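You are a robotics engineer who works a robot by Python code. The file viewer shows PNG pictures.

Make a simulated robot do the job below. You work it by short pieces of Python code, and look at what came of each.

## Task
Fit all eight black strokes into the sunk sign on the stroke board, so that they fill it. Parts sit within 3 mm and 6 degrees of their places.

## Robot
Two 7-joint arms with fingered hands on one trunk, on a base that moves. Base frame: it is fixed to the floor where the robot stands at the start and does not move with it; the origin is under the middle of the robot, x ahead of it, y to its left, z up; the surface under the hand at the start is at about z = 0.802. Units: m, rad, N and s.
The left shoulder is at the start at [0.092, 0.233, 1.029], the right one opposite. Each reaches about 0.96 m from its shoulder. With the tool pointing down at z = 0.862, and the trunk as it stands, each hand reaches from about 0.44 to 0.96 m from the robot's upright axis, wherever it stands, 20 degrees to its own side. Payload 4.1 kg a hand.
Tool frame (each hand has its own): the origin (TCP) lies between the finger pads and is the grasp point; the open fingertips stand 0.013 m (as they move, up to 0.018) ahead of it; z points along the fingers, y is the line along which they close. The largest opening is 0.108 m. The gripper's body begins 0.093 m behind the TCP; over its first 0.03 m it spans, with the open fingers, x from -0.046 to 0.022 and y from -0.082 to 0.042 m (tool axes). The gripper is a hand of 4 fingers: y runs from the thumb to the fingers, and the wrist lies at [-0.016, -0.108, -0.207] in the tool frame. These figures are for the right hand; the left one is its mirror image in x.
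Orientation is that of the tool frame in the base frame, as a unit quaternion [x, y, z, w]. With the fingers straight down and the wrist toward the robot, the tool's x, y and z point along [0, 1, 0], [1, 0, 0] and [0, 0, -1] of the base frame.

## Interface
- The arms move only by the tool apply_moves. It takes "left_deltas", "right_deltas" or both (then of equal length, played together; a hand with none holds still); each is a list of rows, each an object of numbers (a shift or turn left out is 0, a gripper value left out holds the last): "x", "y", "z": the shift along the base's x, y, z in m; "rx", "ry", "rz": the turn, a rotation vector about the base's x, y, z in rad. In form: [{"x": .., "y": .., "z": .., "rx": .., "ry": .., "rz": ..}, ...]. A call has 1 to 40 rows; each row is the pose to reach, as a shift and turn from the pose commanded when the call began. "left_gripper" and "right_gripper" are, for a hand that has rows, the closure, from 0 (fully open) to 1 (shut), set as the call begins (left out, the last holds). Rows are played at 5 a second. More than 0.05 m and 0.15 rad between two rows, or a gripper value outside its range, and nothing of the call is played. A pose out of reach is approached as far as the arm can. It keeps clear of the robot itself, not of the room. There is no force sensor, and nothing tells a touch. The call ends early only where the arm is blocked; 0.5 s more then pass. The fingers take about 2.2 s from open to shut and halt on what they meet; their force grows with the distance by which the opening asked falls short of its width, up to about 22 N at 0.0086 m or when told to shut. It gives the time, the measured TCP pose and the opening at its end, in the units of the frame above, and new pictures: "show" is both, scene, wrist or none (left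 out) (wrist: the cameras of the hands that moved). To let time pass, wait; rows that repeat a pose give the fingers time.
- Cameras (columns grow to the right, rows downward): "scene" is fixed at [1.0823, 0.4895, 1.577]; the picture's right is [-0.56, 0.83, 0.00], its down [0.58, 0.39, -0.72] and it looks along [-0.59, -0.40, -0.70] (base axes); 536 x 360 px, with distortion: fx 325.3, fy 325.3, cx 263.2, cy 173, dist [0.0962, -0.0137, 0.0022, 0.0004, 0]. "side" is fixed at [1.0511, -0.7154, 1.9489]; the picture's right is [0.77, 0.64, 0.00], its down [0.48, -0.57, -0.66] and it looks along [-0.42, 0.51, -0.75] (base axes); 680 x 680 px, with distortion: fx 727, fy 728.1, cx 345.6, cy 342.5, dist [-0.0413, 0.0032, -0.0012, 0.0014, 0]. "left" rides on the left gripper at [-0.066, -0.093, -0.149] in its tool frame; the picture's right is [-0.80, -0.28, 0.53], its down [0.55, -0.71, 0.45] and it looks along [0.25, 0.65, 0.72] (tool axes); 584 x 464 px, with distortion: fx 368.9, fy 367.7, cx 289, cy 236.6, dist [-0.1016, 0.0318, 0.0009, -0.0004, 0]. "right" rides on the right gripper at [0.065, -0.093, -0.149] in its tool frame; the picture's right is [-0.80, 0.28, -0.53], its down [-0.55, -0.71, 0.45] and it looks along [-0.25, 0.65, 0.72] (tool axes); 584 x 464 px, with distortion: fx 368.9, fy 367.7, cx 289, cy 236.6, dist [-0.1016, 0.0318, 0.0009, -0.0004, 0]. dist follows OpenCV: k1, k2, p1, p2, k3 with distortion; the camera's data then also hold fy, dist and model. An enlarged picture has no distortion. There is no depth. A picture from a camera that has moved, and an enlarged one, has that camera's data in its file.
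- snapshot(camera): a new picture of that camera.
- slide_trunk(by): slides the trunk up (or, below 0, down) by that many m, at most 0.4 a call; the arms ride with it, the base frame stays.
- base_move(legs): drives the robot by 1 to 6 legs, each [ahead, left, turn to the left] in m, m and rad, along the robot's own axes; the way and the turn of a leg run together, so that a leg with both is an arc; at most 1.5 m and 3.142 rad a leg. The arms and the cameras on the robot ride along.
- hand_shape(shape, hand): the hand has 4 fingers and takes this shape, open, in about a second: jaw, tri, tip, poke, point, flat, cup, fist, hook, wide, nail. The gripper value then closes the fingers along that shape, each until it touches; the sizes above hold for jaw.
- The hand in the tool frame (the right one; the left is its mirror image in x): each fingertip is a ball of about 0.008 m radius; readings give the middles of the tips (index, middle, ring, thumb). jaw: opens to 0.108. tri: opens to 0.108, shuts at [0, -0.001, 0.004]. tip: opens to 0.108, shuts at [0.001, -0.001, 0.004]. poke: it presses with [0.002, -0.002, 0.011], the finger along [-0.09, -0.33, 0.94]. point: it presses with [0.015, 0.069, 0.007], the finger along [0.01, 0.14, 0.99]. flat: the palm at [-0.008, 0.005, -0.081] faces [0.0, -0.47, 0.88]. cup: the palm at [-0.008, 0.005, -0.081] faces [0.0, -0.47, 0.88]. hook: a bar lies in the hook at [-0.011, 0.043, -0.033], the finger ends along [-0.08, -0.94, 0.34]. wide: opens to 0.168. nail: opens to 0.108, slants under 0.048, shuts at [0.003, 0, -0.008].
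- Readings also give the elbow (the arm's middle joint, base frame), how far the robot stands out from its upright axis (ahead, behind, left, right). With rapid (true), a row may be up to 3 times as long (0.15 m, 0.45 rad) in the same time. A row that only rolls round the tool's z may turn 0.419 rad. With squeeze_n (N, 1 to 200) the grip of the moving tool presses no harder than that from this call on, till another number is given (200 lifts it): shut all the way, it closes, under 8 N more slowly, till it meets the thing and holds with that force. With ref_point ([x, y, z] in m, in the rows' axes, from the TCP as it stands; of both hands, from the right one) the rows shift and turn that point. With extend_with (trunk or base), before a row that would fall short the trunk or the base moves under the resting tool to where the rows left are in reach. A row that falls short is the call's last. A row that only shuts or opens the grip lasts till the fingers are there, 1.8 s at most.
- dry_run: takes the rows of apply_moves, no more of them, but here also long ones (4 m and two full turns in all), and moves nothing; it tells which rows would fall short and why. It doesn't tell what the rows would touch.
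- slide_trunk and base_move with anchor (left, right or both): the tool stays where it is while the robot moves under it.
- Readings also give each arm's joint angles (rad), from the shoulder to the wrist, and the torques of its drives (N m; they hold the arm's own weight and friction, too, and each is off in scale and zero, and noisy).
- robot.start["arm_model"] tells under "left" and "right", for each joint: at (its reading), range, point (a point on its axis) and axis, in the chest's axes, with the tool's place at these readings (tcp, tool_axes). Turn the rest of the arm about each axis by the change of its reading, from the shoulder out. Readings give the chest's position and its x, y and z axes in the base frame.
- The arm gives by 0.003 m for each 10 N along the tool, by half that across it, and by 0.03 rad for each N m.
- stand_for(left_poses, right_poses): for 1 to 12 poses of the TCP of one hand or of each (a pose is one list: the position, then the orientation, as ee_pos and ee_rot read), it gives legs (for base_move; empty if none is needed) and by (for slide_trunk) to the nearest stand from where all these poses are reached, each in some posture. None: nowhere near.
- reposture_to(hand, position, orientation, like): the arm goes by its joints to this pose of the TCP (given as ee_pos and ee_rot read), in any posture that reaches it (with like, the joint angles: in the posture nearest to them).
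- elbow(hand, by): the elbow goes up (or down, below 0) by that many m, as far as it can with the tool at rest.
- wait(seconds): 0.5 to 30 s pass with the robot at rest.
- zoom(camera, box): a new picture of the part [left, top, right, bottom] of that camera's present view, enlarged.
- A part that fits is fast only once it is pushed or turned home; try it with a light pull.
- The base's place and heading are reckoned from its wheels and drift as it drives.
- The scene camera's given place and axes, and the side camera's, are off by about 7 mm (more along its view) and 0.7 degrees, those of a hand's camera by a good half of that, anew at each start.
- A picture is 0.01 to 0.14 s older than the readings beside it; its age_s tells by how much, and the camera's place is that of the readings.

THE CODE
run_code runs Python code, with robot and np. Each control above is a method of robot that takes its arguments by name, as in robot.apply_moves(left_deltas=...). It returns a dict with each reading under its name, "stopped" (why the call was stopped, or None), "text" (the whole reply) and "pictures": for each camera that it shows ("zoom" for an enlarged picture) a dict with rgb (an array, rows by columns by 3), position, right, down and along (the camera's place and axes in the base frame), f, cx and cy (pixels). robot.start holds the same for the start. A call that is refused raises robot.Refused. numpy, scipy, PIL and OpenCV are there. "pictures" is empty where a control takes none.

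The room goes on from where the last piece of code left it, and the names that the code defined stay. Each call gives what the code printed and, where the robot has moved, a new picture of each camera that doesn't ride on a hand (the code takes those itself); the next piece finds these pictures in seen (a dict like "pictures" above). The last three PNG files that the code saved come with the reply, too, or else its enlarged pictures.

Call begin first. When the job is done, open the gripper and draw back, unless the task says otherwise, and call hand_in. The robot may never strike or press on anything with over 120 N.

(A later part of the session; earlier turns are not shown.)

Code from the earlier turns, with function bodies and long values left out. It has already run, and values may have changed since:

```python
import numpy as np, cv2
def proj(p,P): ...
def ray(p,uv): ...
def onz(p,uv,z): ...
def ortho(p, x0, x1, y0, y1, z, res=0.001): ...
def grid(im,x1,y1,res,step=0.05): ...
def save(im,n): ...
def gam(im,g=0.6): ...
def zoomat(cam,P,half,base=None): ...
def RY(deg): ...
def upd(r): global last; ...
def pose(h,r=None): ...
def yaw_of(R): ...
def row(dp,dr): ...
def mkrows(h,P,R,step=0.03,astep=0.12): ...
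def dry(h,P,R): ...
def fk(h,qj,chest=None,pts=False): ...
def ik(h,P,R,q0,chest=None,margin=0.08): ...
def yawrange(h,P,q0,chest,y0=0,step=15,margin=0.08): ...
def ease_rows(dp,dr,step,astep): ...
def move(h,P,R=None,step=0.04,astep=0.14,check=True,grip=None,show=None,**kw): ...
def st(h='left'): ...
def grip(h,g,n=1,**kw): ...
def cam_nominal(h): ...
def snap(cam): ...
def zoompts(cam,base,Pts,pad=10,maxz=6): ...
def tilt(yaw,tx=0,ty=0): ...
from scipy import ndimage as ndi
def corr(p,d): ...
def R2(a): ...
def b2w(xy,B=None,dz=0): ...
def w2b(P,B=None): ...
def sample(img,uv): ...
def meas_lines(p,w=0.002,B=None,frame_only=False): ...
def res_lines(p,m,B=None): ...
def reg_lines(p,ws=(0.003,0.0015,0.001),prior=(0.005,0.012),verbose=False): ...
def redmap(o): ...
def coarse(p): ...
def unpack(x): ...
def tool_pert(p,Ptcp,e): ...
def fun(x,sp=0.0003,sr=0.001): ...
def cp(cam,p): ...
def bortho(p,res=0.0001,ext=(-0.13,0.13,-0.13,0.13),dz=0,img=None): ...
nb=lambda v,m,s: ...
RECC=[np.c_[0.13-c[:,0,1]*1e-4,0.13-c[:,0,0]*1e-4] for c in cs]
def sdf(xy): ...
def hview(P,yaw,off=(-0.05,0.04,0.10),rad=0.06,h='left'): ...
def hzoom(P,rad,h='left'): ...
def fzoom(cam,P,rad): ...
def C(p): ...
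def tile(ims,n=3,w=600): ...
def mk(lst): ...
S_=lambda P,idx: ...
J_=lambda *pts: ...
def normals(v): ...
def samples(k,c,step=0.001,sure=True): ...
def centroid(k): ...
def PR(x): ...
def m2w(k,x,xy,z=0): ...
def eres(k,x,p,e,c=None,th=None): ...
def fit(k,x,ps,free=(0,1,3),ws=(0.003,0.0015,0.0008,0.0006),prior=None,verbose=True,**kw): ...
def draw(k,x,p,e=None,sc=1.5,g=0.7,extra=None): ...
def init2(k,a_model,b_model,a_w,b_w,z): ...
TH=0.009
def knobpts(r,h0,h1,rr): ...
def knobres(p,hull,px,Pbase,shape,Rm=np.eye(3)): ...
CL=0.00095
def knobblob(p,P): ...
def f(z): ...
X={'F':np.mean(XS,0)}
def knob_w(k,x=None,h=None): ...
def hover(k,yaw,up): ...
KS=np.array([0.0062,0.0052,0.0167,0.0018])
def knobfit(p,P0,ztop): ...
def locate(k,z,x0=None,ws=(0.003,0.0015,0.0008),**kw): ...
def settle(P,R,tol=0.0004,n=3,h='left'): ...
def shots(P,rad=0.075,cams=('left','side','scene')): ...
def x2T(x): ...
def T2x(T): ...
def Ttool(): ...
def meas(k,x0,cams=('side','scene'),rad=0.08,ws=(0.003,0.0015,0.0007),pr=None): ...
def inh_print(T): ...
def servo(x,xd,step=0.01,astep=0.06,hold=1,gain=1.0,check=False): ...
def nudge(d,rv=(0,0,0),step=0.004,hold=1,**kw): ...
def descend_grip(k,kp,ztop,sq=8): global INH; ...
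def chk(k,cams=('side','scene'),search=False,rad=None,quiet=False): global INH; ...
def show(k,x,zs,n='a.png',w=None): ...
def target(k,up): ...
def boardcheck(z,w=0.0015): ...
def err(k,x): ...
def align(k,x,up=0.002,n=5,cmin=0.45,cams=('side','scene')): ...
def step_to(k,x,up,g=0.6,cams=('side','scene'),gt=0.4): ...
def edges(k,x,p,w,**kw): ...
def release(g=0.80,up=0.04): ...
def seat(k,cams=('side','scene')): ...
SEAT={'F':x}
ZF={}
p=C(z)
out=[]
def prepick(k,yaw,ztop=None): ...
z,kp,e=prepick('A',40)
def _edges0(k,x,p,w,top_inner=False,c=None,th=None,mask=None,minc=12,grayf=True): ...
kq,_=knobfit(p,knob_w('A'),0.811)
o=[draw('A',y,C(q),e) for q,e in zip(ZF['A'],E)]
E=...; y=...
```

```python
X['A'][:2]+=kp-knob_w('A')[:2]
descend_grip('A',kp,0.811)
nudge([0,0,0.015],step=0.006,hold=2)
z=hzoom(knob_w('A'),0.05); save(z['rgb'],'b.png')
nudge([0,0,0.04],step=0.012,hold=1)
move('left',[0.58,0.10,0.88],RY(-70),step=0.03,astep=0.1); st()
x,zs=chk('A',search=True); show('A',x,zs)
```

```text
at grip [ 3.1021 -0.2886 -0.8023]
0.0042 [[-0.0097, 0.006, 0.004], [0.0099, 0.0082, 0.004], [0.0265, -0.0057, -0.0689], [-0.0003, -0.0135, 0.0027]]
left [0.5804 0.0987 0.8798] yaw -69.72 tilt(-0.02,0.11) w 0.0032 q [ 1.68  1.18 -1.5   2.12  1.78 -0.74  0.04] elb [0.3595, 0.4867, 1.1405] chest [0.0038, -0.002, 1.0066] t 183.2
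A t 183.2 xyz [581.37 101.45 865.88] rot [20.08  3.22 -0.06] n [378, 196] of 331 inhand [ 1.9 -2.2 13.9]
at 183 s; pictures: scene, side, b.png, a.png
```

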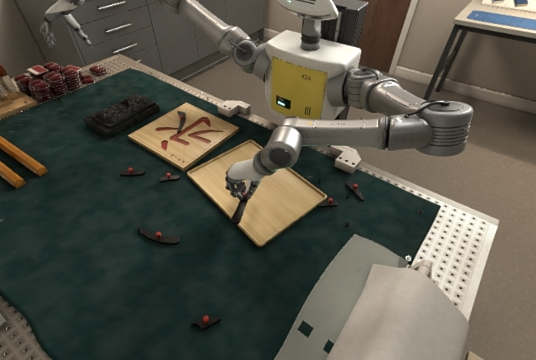

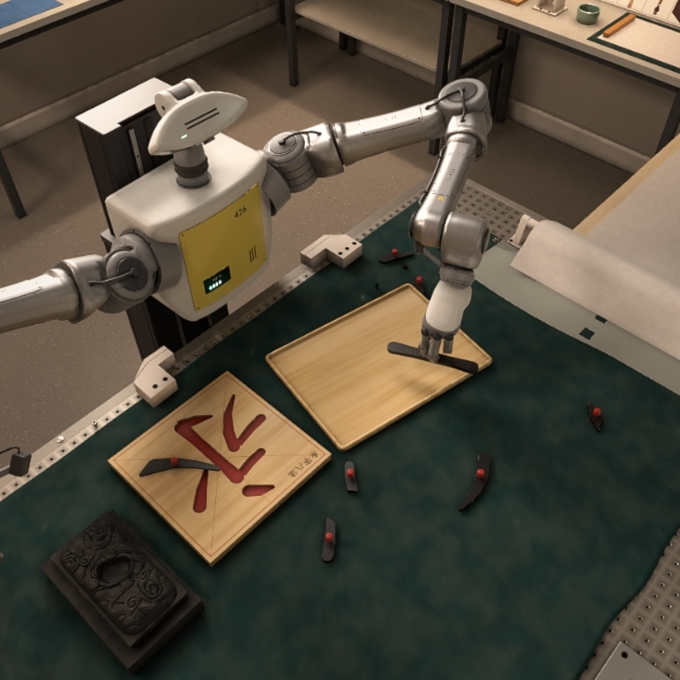

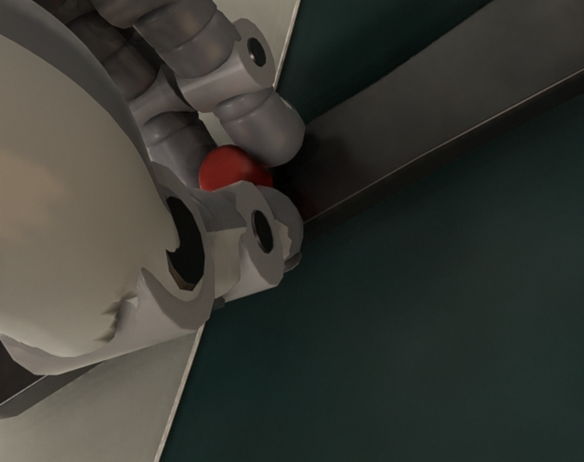

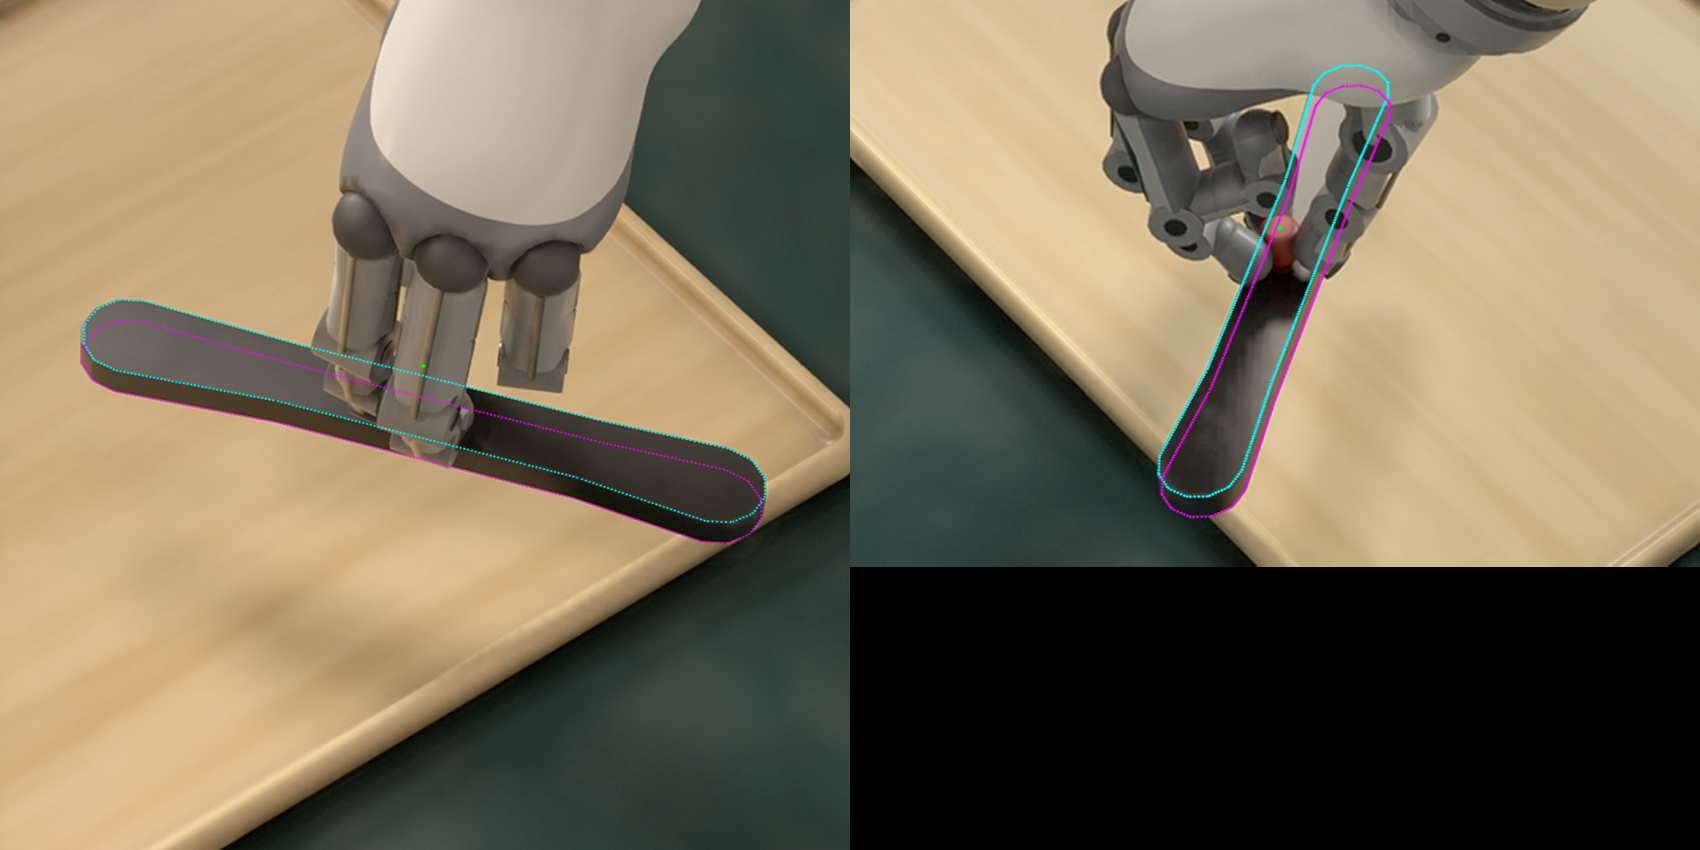

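```python
def carry(k,x,up=0.03):
    servo(x,target(k,up),step=0.03,astep=0.1,check=True); st()
    x,zs=chk(k); err(k,x); [boardcheck(z) for z in zs]
    return x,zs
x,zs=carry('A',x)
x,zs,e=step_to('A',x,0.010,g=0.9,gt=0.9)
x,zs,e=step_to('A',x,0.0035,g=0.7,gt=0.6)
x,zs,e=step_to('A',x,0.002)
show('A',x,zs)
```

```text
left [ 0.3775 -0.3164  0.8725] yaw -92.98 tilt(-1.10,-2.72) w 0.0032 q [ 1.88  0.23 -1.44  1.88  1.41 -0.67  0.59] elb [0.4533, 0.1387, 1.1329] chest [0.0031, -0.0028, 1.0093] t 188.7
A t 188.7 xyz [ 377.31 -316.25  857.68] rot [-2.85 -2.09 -0.02] n [224, 277] of 331 inhand [ 0.  -0.9 14.8]
   err xy [-2.19  0.46] yaw -0.02 underside h 30.27 (29.72..30.92) min clearance -0.99
   board in side 74 shift mm [-0.07 -0.01] deg 0.011 mad 0.03
   board in scene 199 shift mm [-0.02 -0.15] deg -0.002 mad 0.05
A t 191.0 xyz [ 379.61 -317.12  837.03] rot [-2.84 -0.69  0.07] n [185, 273] of 331 inhand [ 0.1  0.8 14.3]
   err xy [ 0.11 -0.41] yaw -0.01 underside h 9.62 (9.44..9.82) min clearance 0.43
A t 192.3 xyz [ 379.42 -316.33  830.68] rot [-2.75 -0.11  0.02] n [155, 307] of 331 inhand [ 0.2 -0.9 14.1]
   err xy [-0.08  0.38] yaw 0.08 underside h 3.27 (3.22..3.33) min clearance 0.57
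A t 193.2 xyz [ 379.75 -317.11  829.78] rot [-2.89 -0.14  0.1 ] n [180, 342] of 331 inhand [-0.4  0.3 13.8]
   err xy [ 0.25 -0.4 ] yaw -0.06 underside h 2.37 (2.20..2.54) min clearance 0.43
at 193 s; pictures: scene, side, a.png
```

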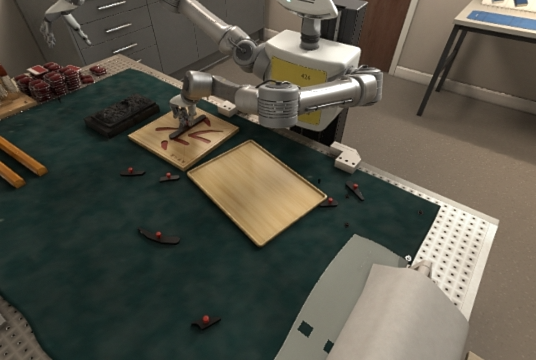

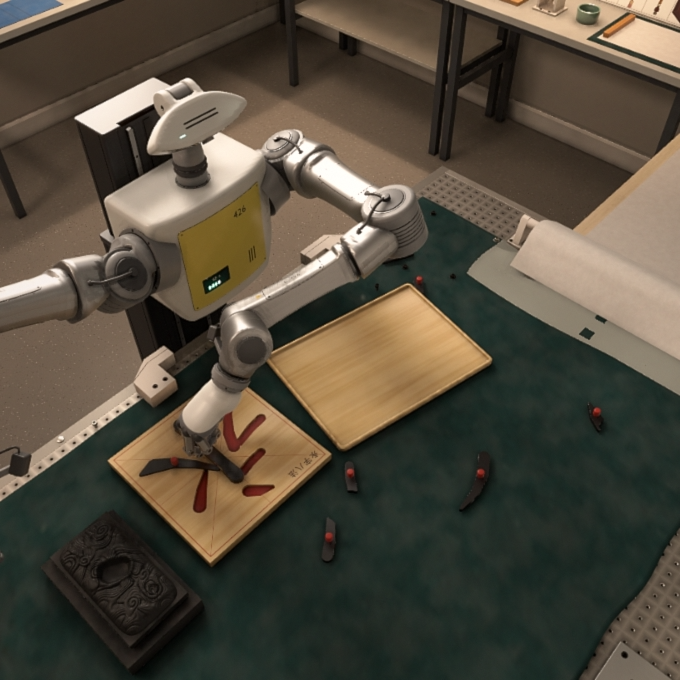

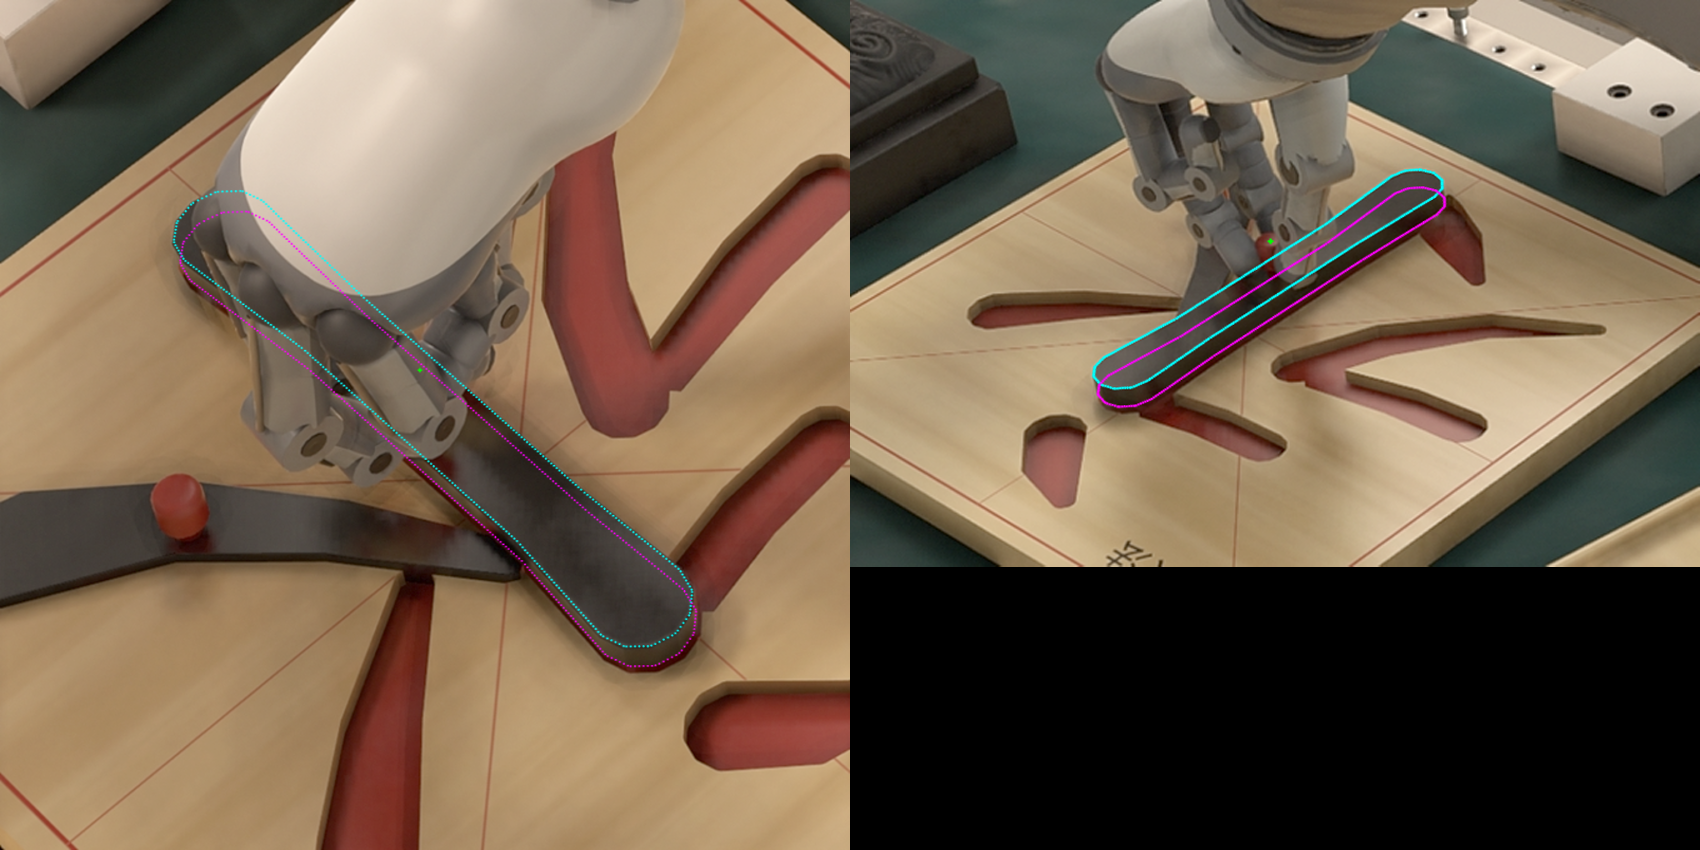

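```python
nudge([-0.0002,0.0005,0.0003]); x,zs=chk('A'); e=err('A',x)
x,zs,e=step_to('A',x,-0.001)
if e[1]<0.2:
    x,zs,e=step_to('A',x,-0.0035)
show('A',x,zs)
```

```text
A t 194.1 xyz [ 379.46 -316.69  829.54] rot [-2.77 -0.1   0.02] n [169, 340] of 331 inhand [ 0.3 -1.1 14.4]
   err xy [-0.03  0.02] yaw 0.06 underside h 2.13 (2.08..2.18) min clearance 0.85
A t 195.2 xyz [ 379.22 -316.89  826.43] rot [-2.71 -0.26 -0.07] n [92, 231] of 331 inhand [-0.2 -1.2 15.5]
   err xy [-0.28 -0.19] yaw 0.12 underside h -0.98 (-1.13..-0.81) min clearance 0.47
A t 196.1 xyz [ 379.65 -316.39  826.16] rot [-2.49  4.53 -0.26] n [90, 306] of 331 inhand [ 1.  -2.8 13.3]
   err xy [0.15 0.32] yaw 0.34 underside h -1.25 (-2.33..-0.25) min clearance -0.32
at 196 s; pictures: scene, side, a.png
```

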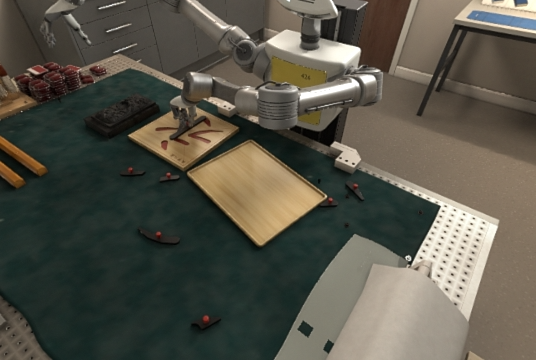

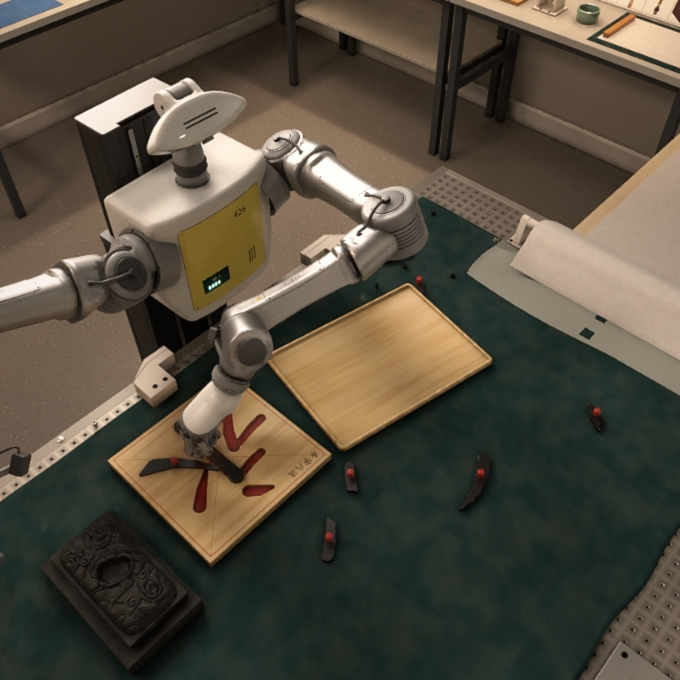

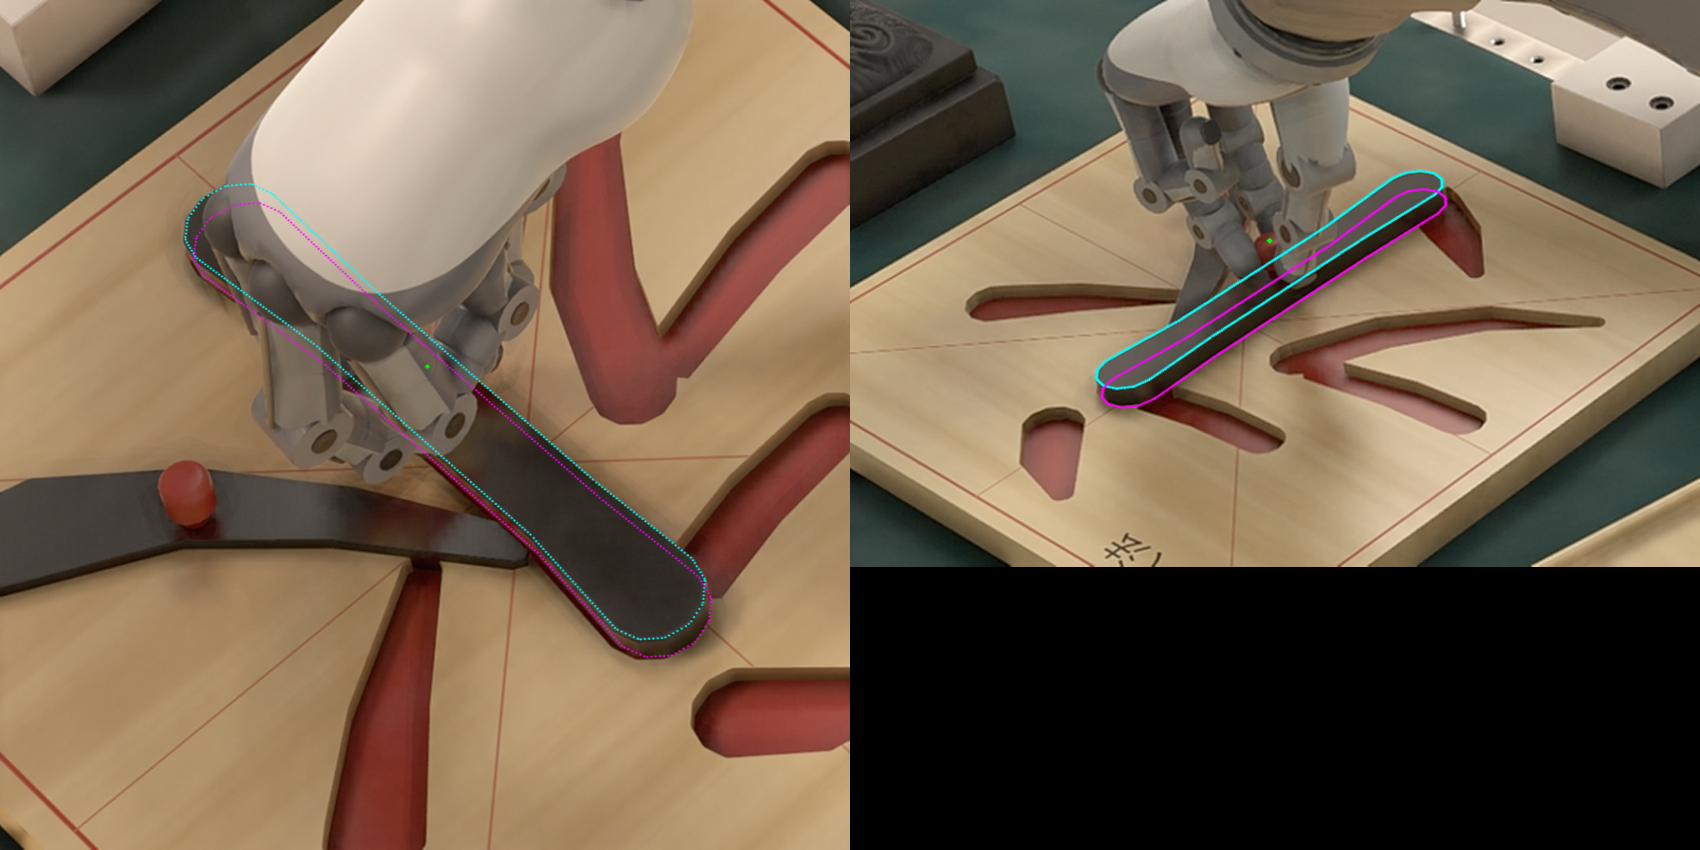

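```python
nudge([0,-0.0007,0.0018],[0,0,np.radians(-0.2)]); x,zs=chk('A'); e=err('A',x)
x,zs,e=step_to('A',x,e[1]/1000-0.002,gt=0.3)
show('A',x,zs)
```

```text
A t 197.0 xyz [ 380.43 -316.52  826.76] rot [-2.3   1.16  0.08] n [103, 274] of 331 inhand [ 0.4 -1.5 14.4]
   err xy [0.93 0.19] yaw 0.53 underside h -0.65 (-1.08..-0.27) min clearance -0.35
A t 197.9 xyz [ 379.2  -316.6   824.38] rot [-2.85  1.24 -1.43] n [82, 230] of 331 inhand [ 0.6 -1.4 14. ]
   err xy [-0.29  0.11] yaw -0.02 underside h -3.03 (-5.33..-0.73) min clearance 0.68
at 198 s; pictures: scene, side, a.png
```

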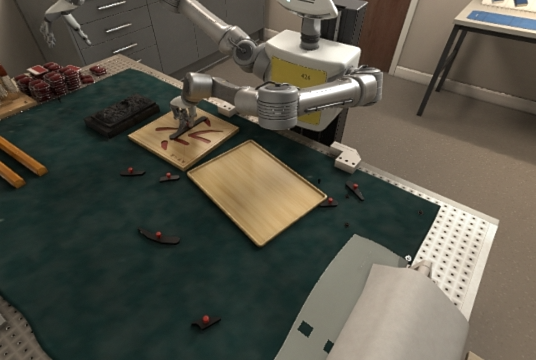

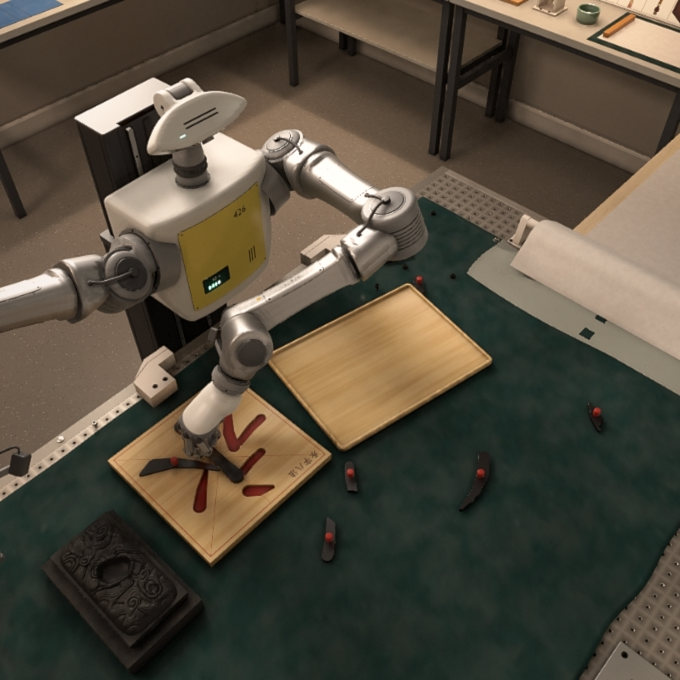

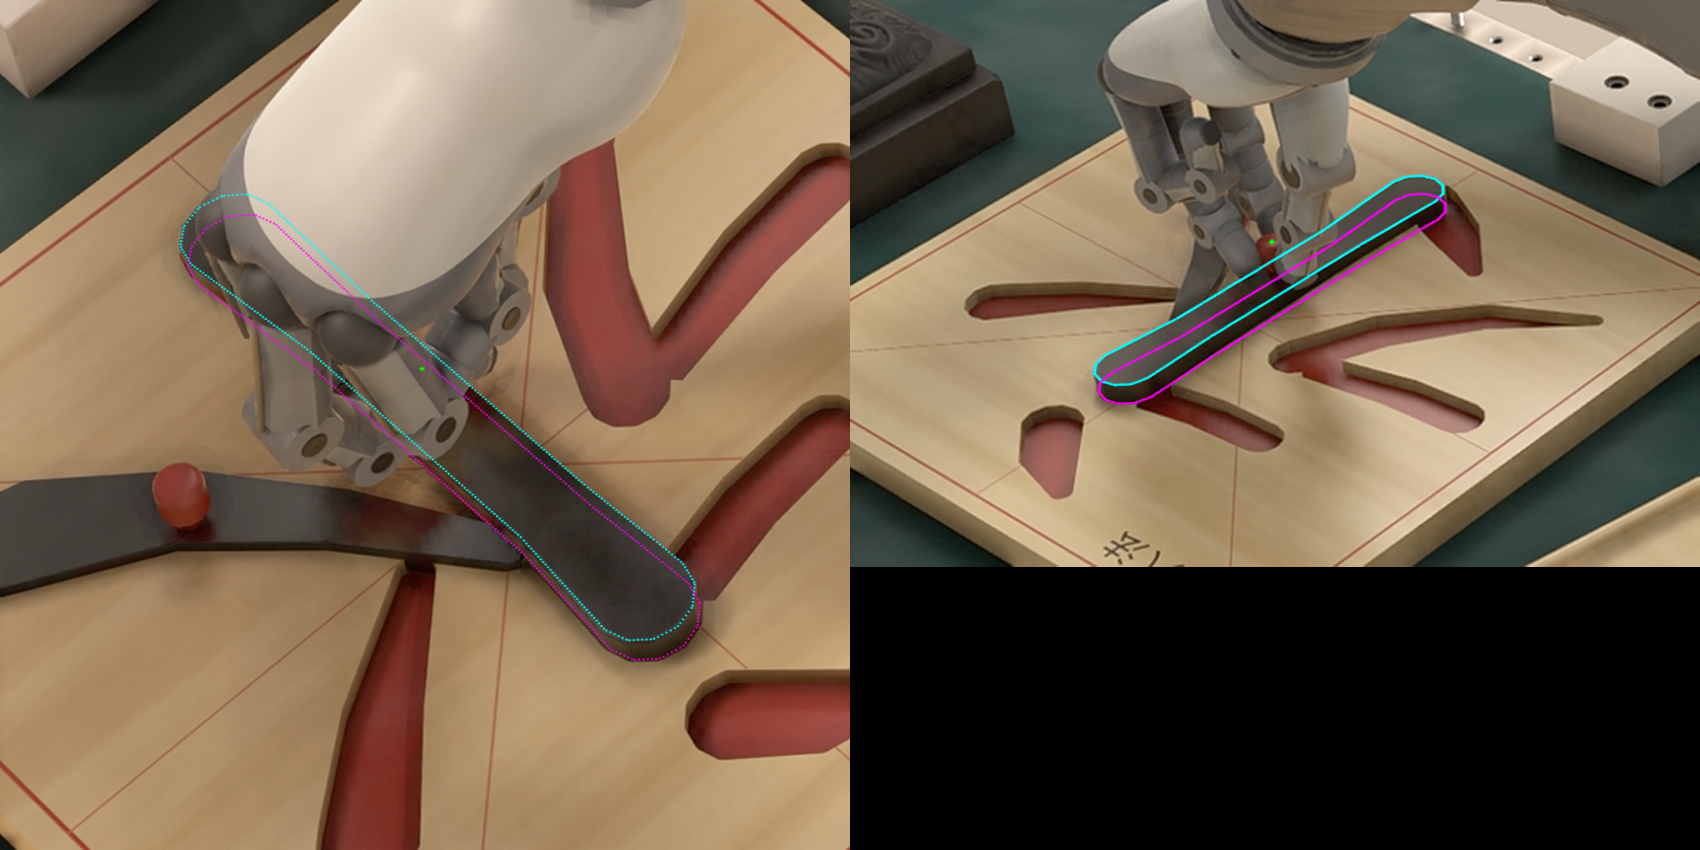

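```python
def closeup(k,x,P,cams=('side','scene'),half=0.025,res=900):
    out=[]
    for c in cams:
        z=fzoom(c,P,0.02) if c in('side','scene') else hzoom(P,half,c); p=C(z); u=proj(p,np.array(P)); hp=half*p['f']/np.linalg.norm(p['position']-P); sc=res/(2*hp)
        M=np.array([[sc,0,res/2-u[0]*sc],[0,sc,res/2-u[1]*sc]]); im=cv2.warpAffine(gam(p['rgb'],0.6),M,(res,res),flags=cv2.INTER_CUBIC)
        im0=im.copy()
        def dots(Pw,col):
            for q in proj(p,Pw)*sc+M[:,2]:
                if 0<q[0]<res and 0<q[1]<res: cv2.circle(im,(int(q[0]*16),int(q[1]*16)),18,col,-1,cv2.LINE_AA,4)
        Ps,_=samples(k,CL,0.001,False); dots(m2w(k,x,Ps),(0,255,255)); dots(m2w(k,x,Ps,-TH),(255,0,255))
        for c_ in RECC: dots(b2w(c_[::10]),(255,255,0))
        out.append(im)
    return out
save(tile(closeup('A',x,b2w([0.055,-0.005])),2,900),'a.png')
```

```text
at 198 s; pictures: a.png
```

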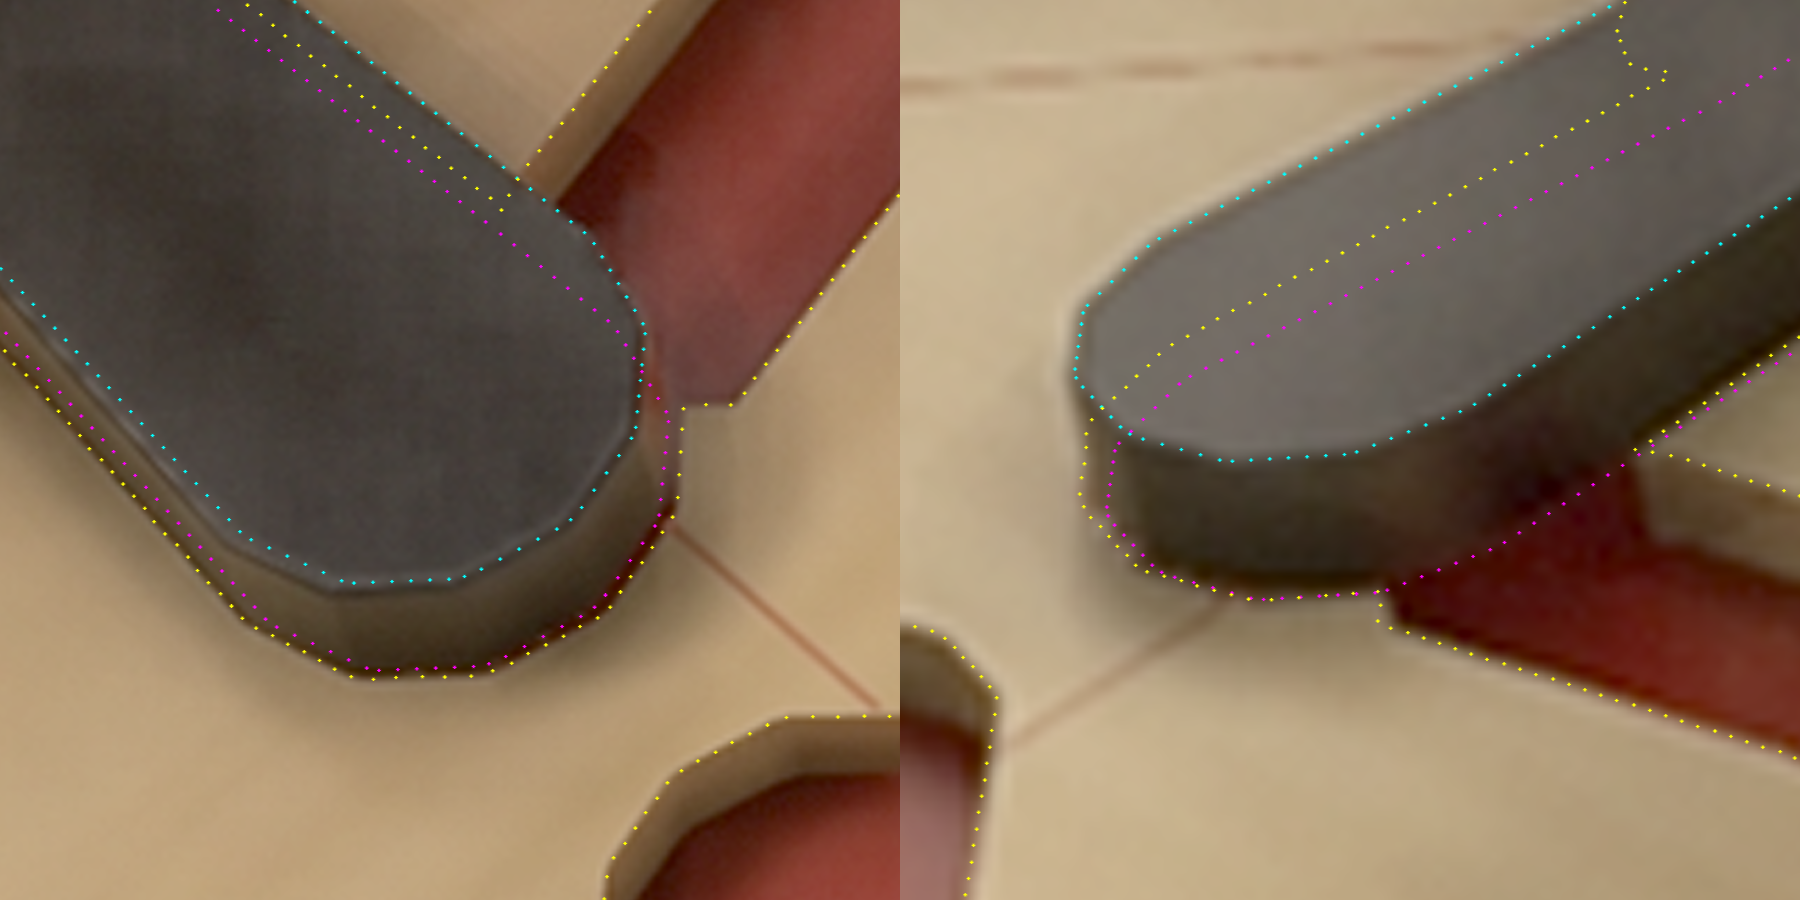

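```python
nudge([-0.0002,0.0004,-0.0003],[0,np.radians(0.5),np.radians(0.25)]); x,zs=chk('A'); e=err('A',x)
save(tile(closeup('A',x,b2w([0.055,-0.005])),2,800),'a.png')
```

```text
A t 198.8 xyz [ 378.89 -316.3   824.26] rot [-2.61  0.47 -1.17] n [107, 213] of 331 inhand [-0.  -1.2 14.1]
   err xy [-0.6  0.4] yaw 0.22 underside h -3.14 (-5.00..-1.28) min clearance 0.32
at 199 s; pictures: scene, side, a.png
```

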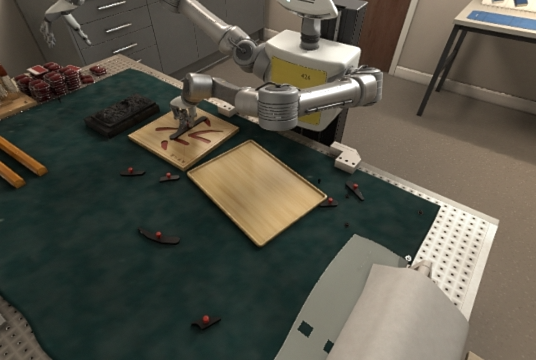

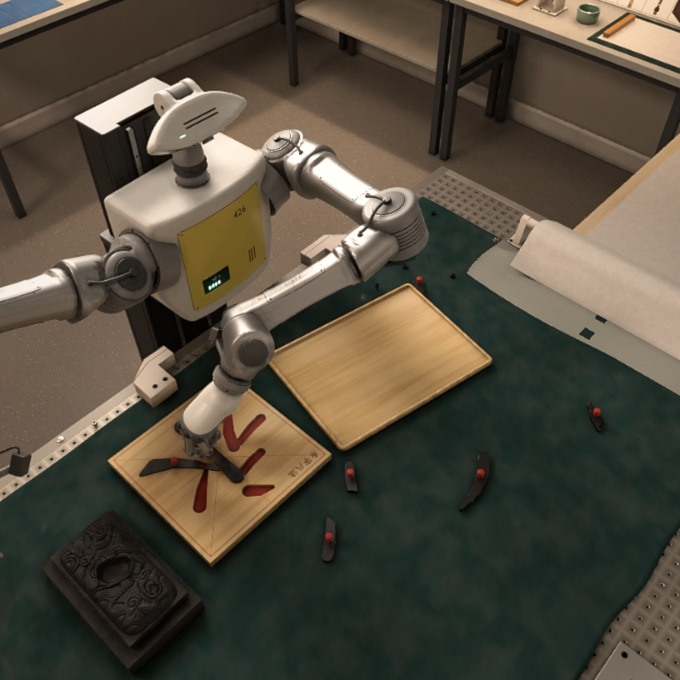

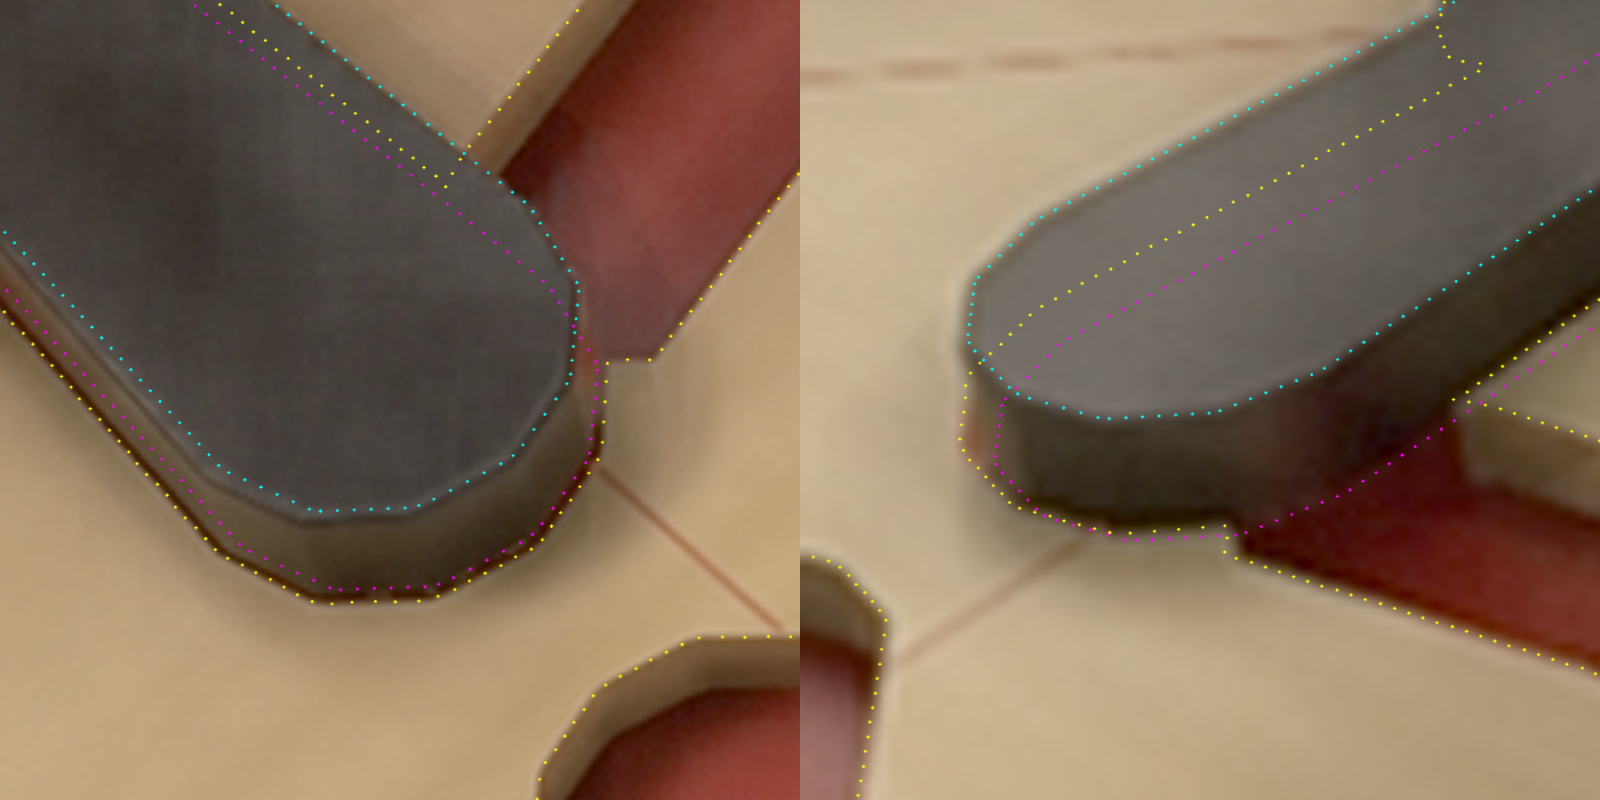

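```python
nudge([0.0001,0,-0.002],[0,np.radians(0.8),0]); x,zs=chk('A'); e=err('A',x)
save(tile(closeup('A',x,b2w([0.055,-0.005])),2,800),'a.png')
```

```text
A t 199.7 xyz [ 378.82 -316.51  822.13] rot [-2.3   0.45 -0.45] n [107, 218] of 331 inhand [ 0.6 -1.1 13.7]
   err xy [-0.67  0.2 ] yaw 0.53 underside h -5.28 (-6.02..-4.54) min clearance 0.17
at 200 s; pictures: scene, side, a.png
```

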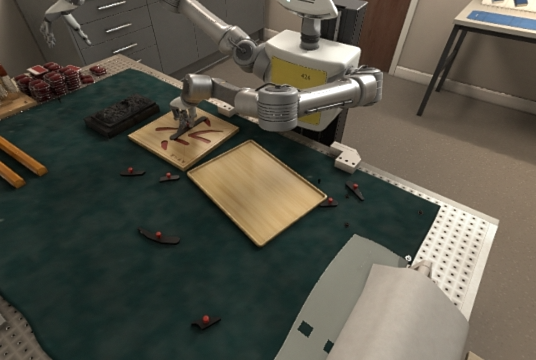

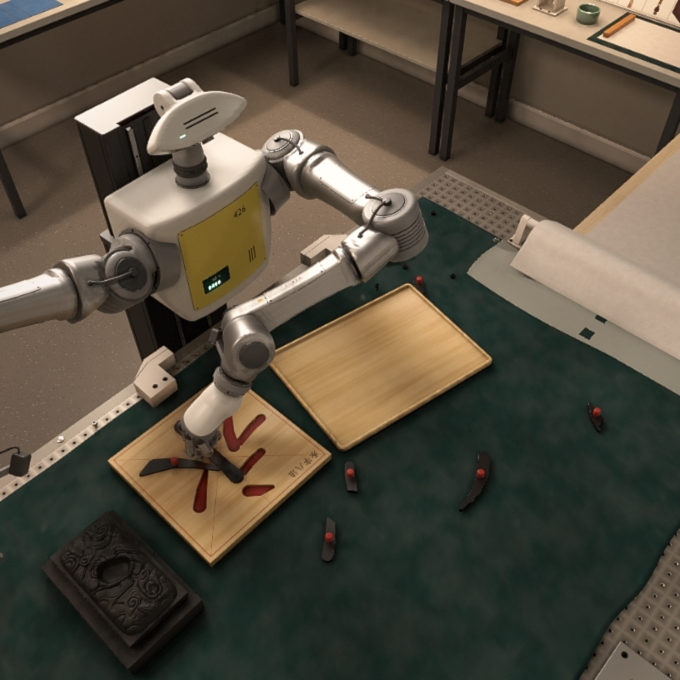

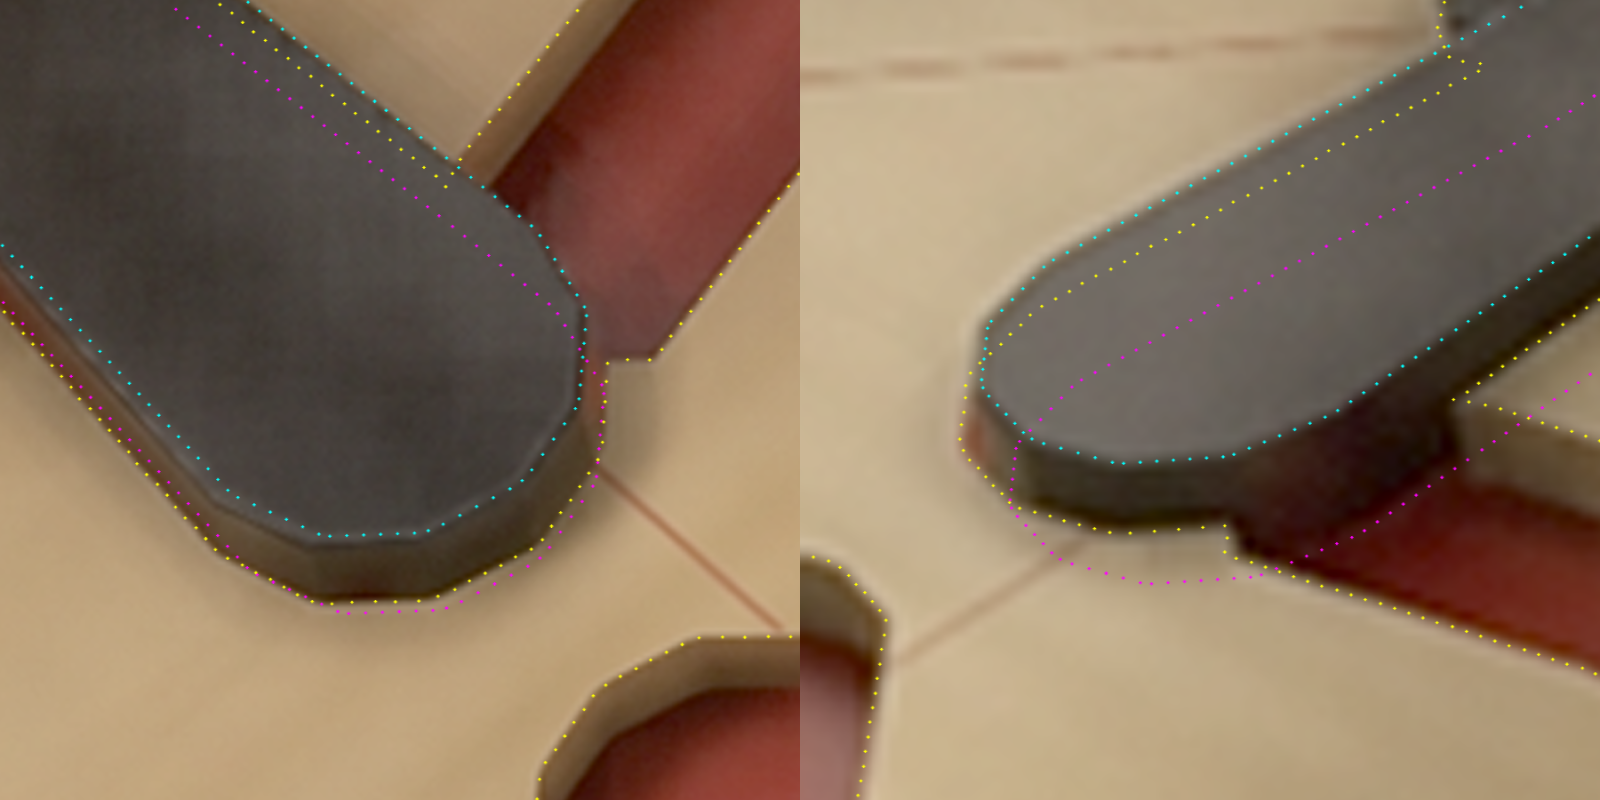

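```python
nudge([0.0003,-0.0004,-0.0007],[0,np.radians(0.3),np.radians(-0.5)]); x,zs=chk('A'); e=err('A',x)
release(0.84)
move('left',[0.50,-0.12,0.93],RY(-80)); grip('left',0.74,1)
x,zs=seat('A'); SEAT['A']=x; [boardcheck(z) for z in zs]
for z in zs:
    p=C(z); e=edges('A',x,p,0.001,top_inner=True); r=eres('A',x,p,e); Nw=e[:,2:4]@R2(x[3]).T; fac=-(e[:,7:9]*Nw).sum(1)
    print(z['cam'],'far top',np.median(r[fac<0]).round(2),(fac<0).sum(),'near top',np.median(r[fac>0]).round(2),(fac>0).sum())
seat('F')
save(tile([z['rgb'] for z in zs],2,850),'a.png')
save(tile(closeup('A',x,b2w([0.055,-0.005]))+closeup('A',x,b2w([-0.10,0.0])),2,700),'b.png')
```

```text
A t 200.6 xyz [ 379.2  -316.8   821.07] rot [-2.71 -0.14 -0.23] n [112, 222] of 331 inhand [ 1.4 -1.4 14. ]
   err xy [-0.3  -0.09] yaw 0.12 underside h -6.34 (-6.72..-5.95) min clearance 0.56
A xyz [ 378.82 -316.3   821.25] yaw/tilt [-3.09 -1.43  0.06] n [149, 156] of 331 mad [0.06, 0.08]
   err xy [-0.68  0.41] yaw -0.26 underside h -6.16 (-6.46..-5.81) min clearance 0.50
   board in side 114 shift mm [-0.05  0.01] deg -0.002 mad 0.02
   board in scene 242 shift mm [ 0.   -0.05] deg -0.003 mad 0.06
side far top 0.03 142 near top 0.7 119
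scene far top 0.01 64 near top 0.03 128
F xyz [ 356.35 -377.31  821.12] yaw/tilt [-3.02  0.48  0.22] n [267, 121] of 293 mad [0.05, 0.12]
   err xy [0.26 0.2 ] yaw -0.19 underside h -6.29 (-6.63..-6.10) min clearance 0.74
at 207 s; pictures: scene, side, a.png, b.png
```

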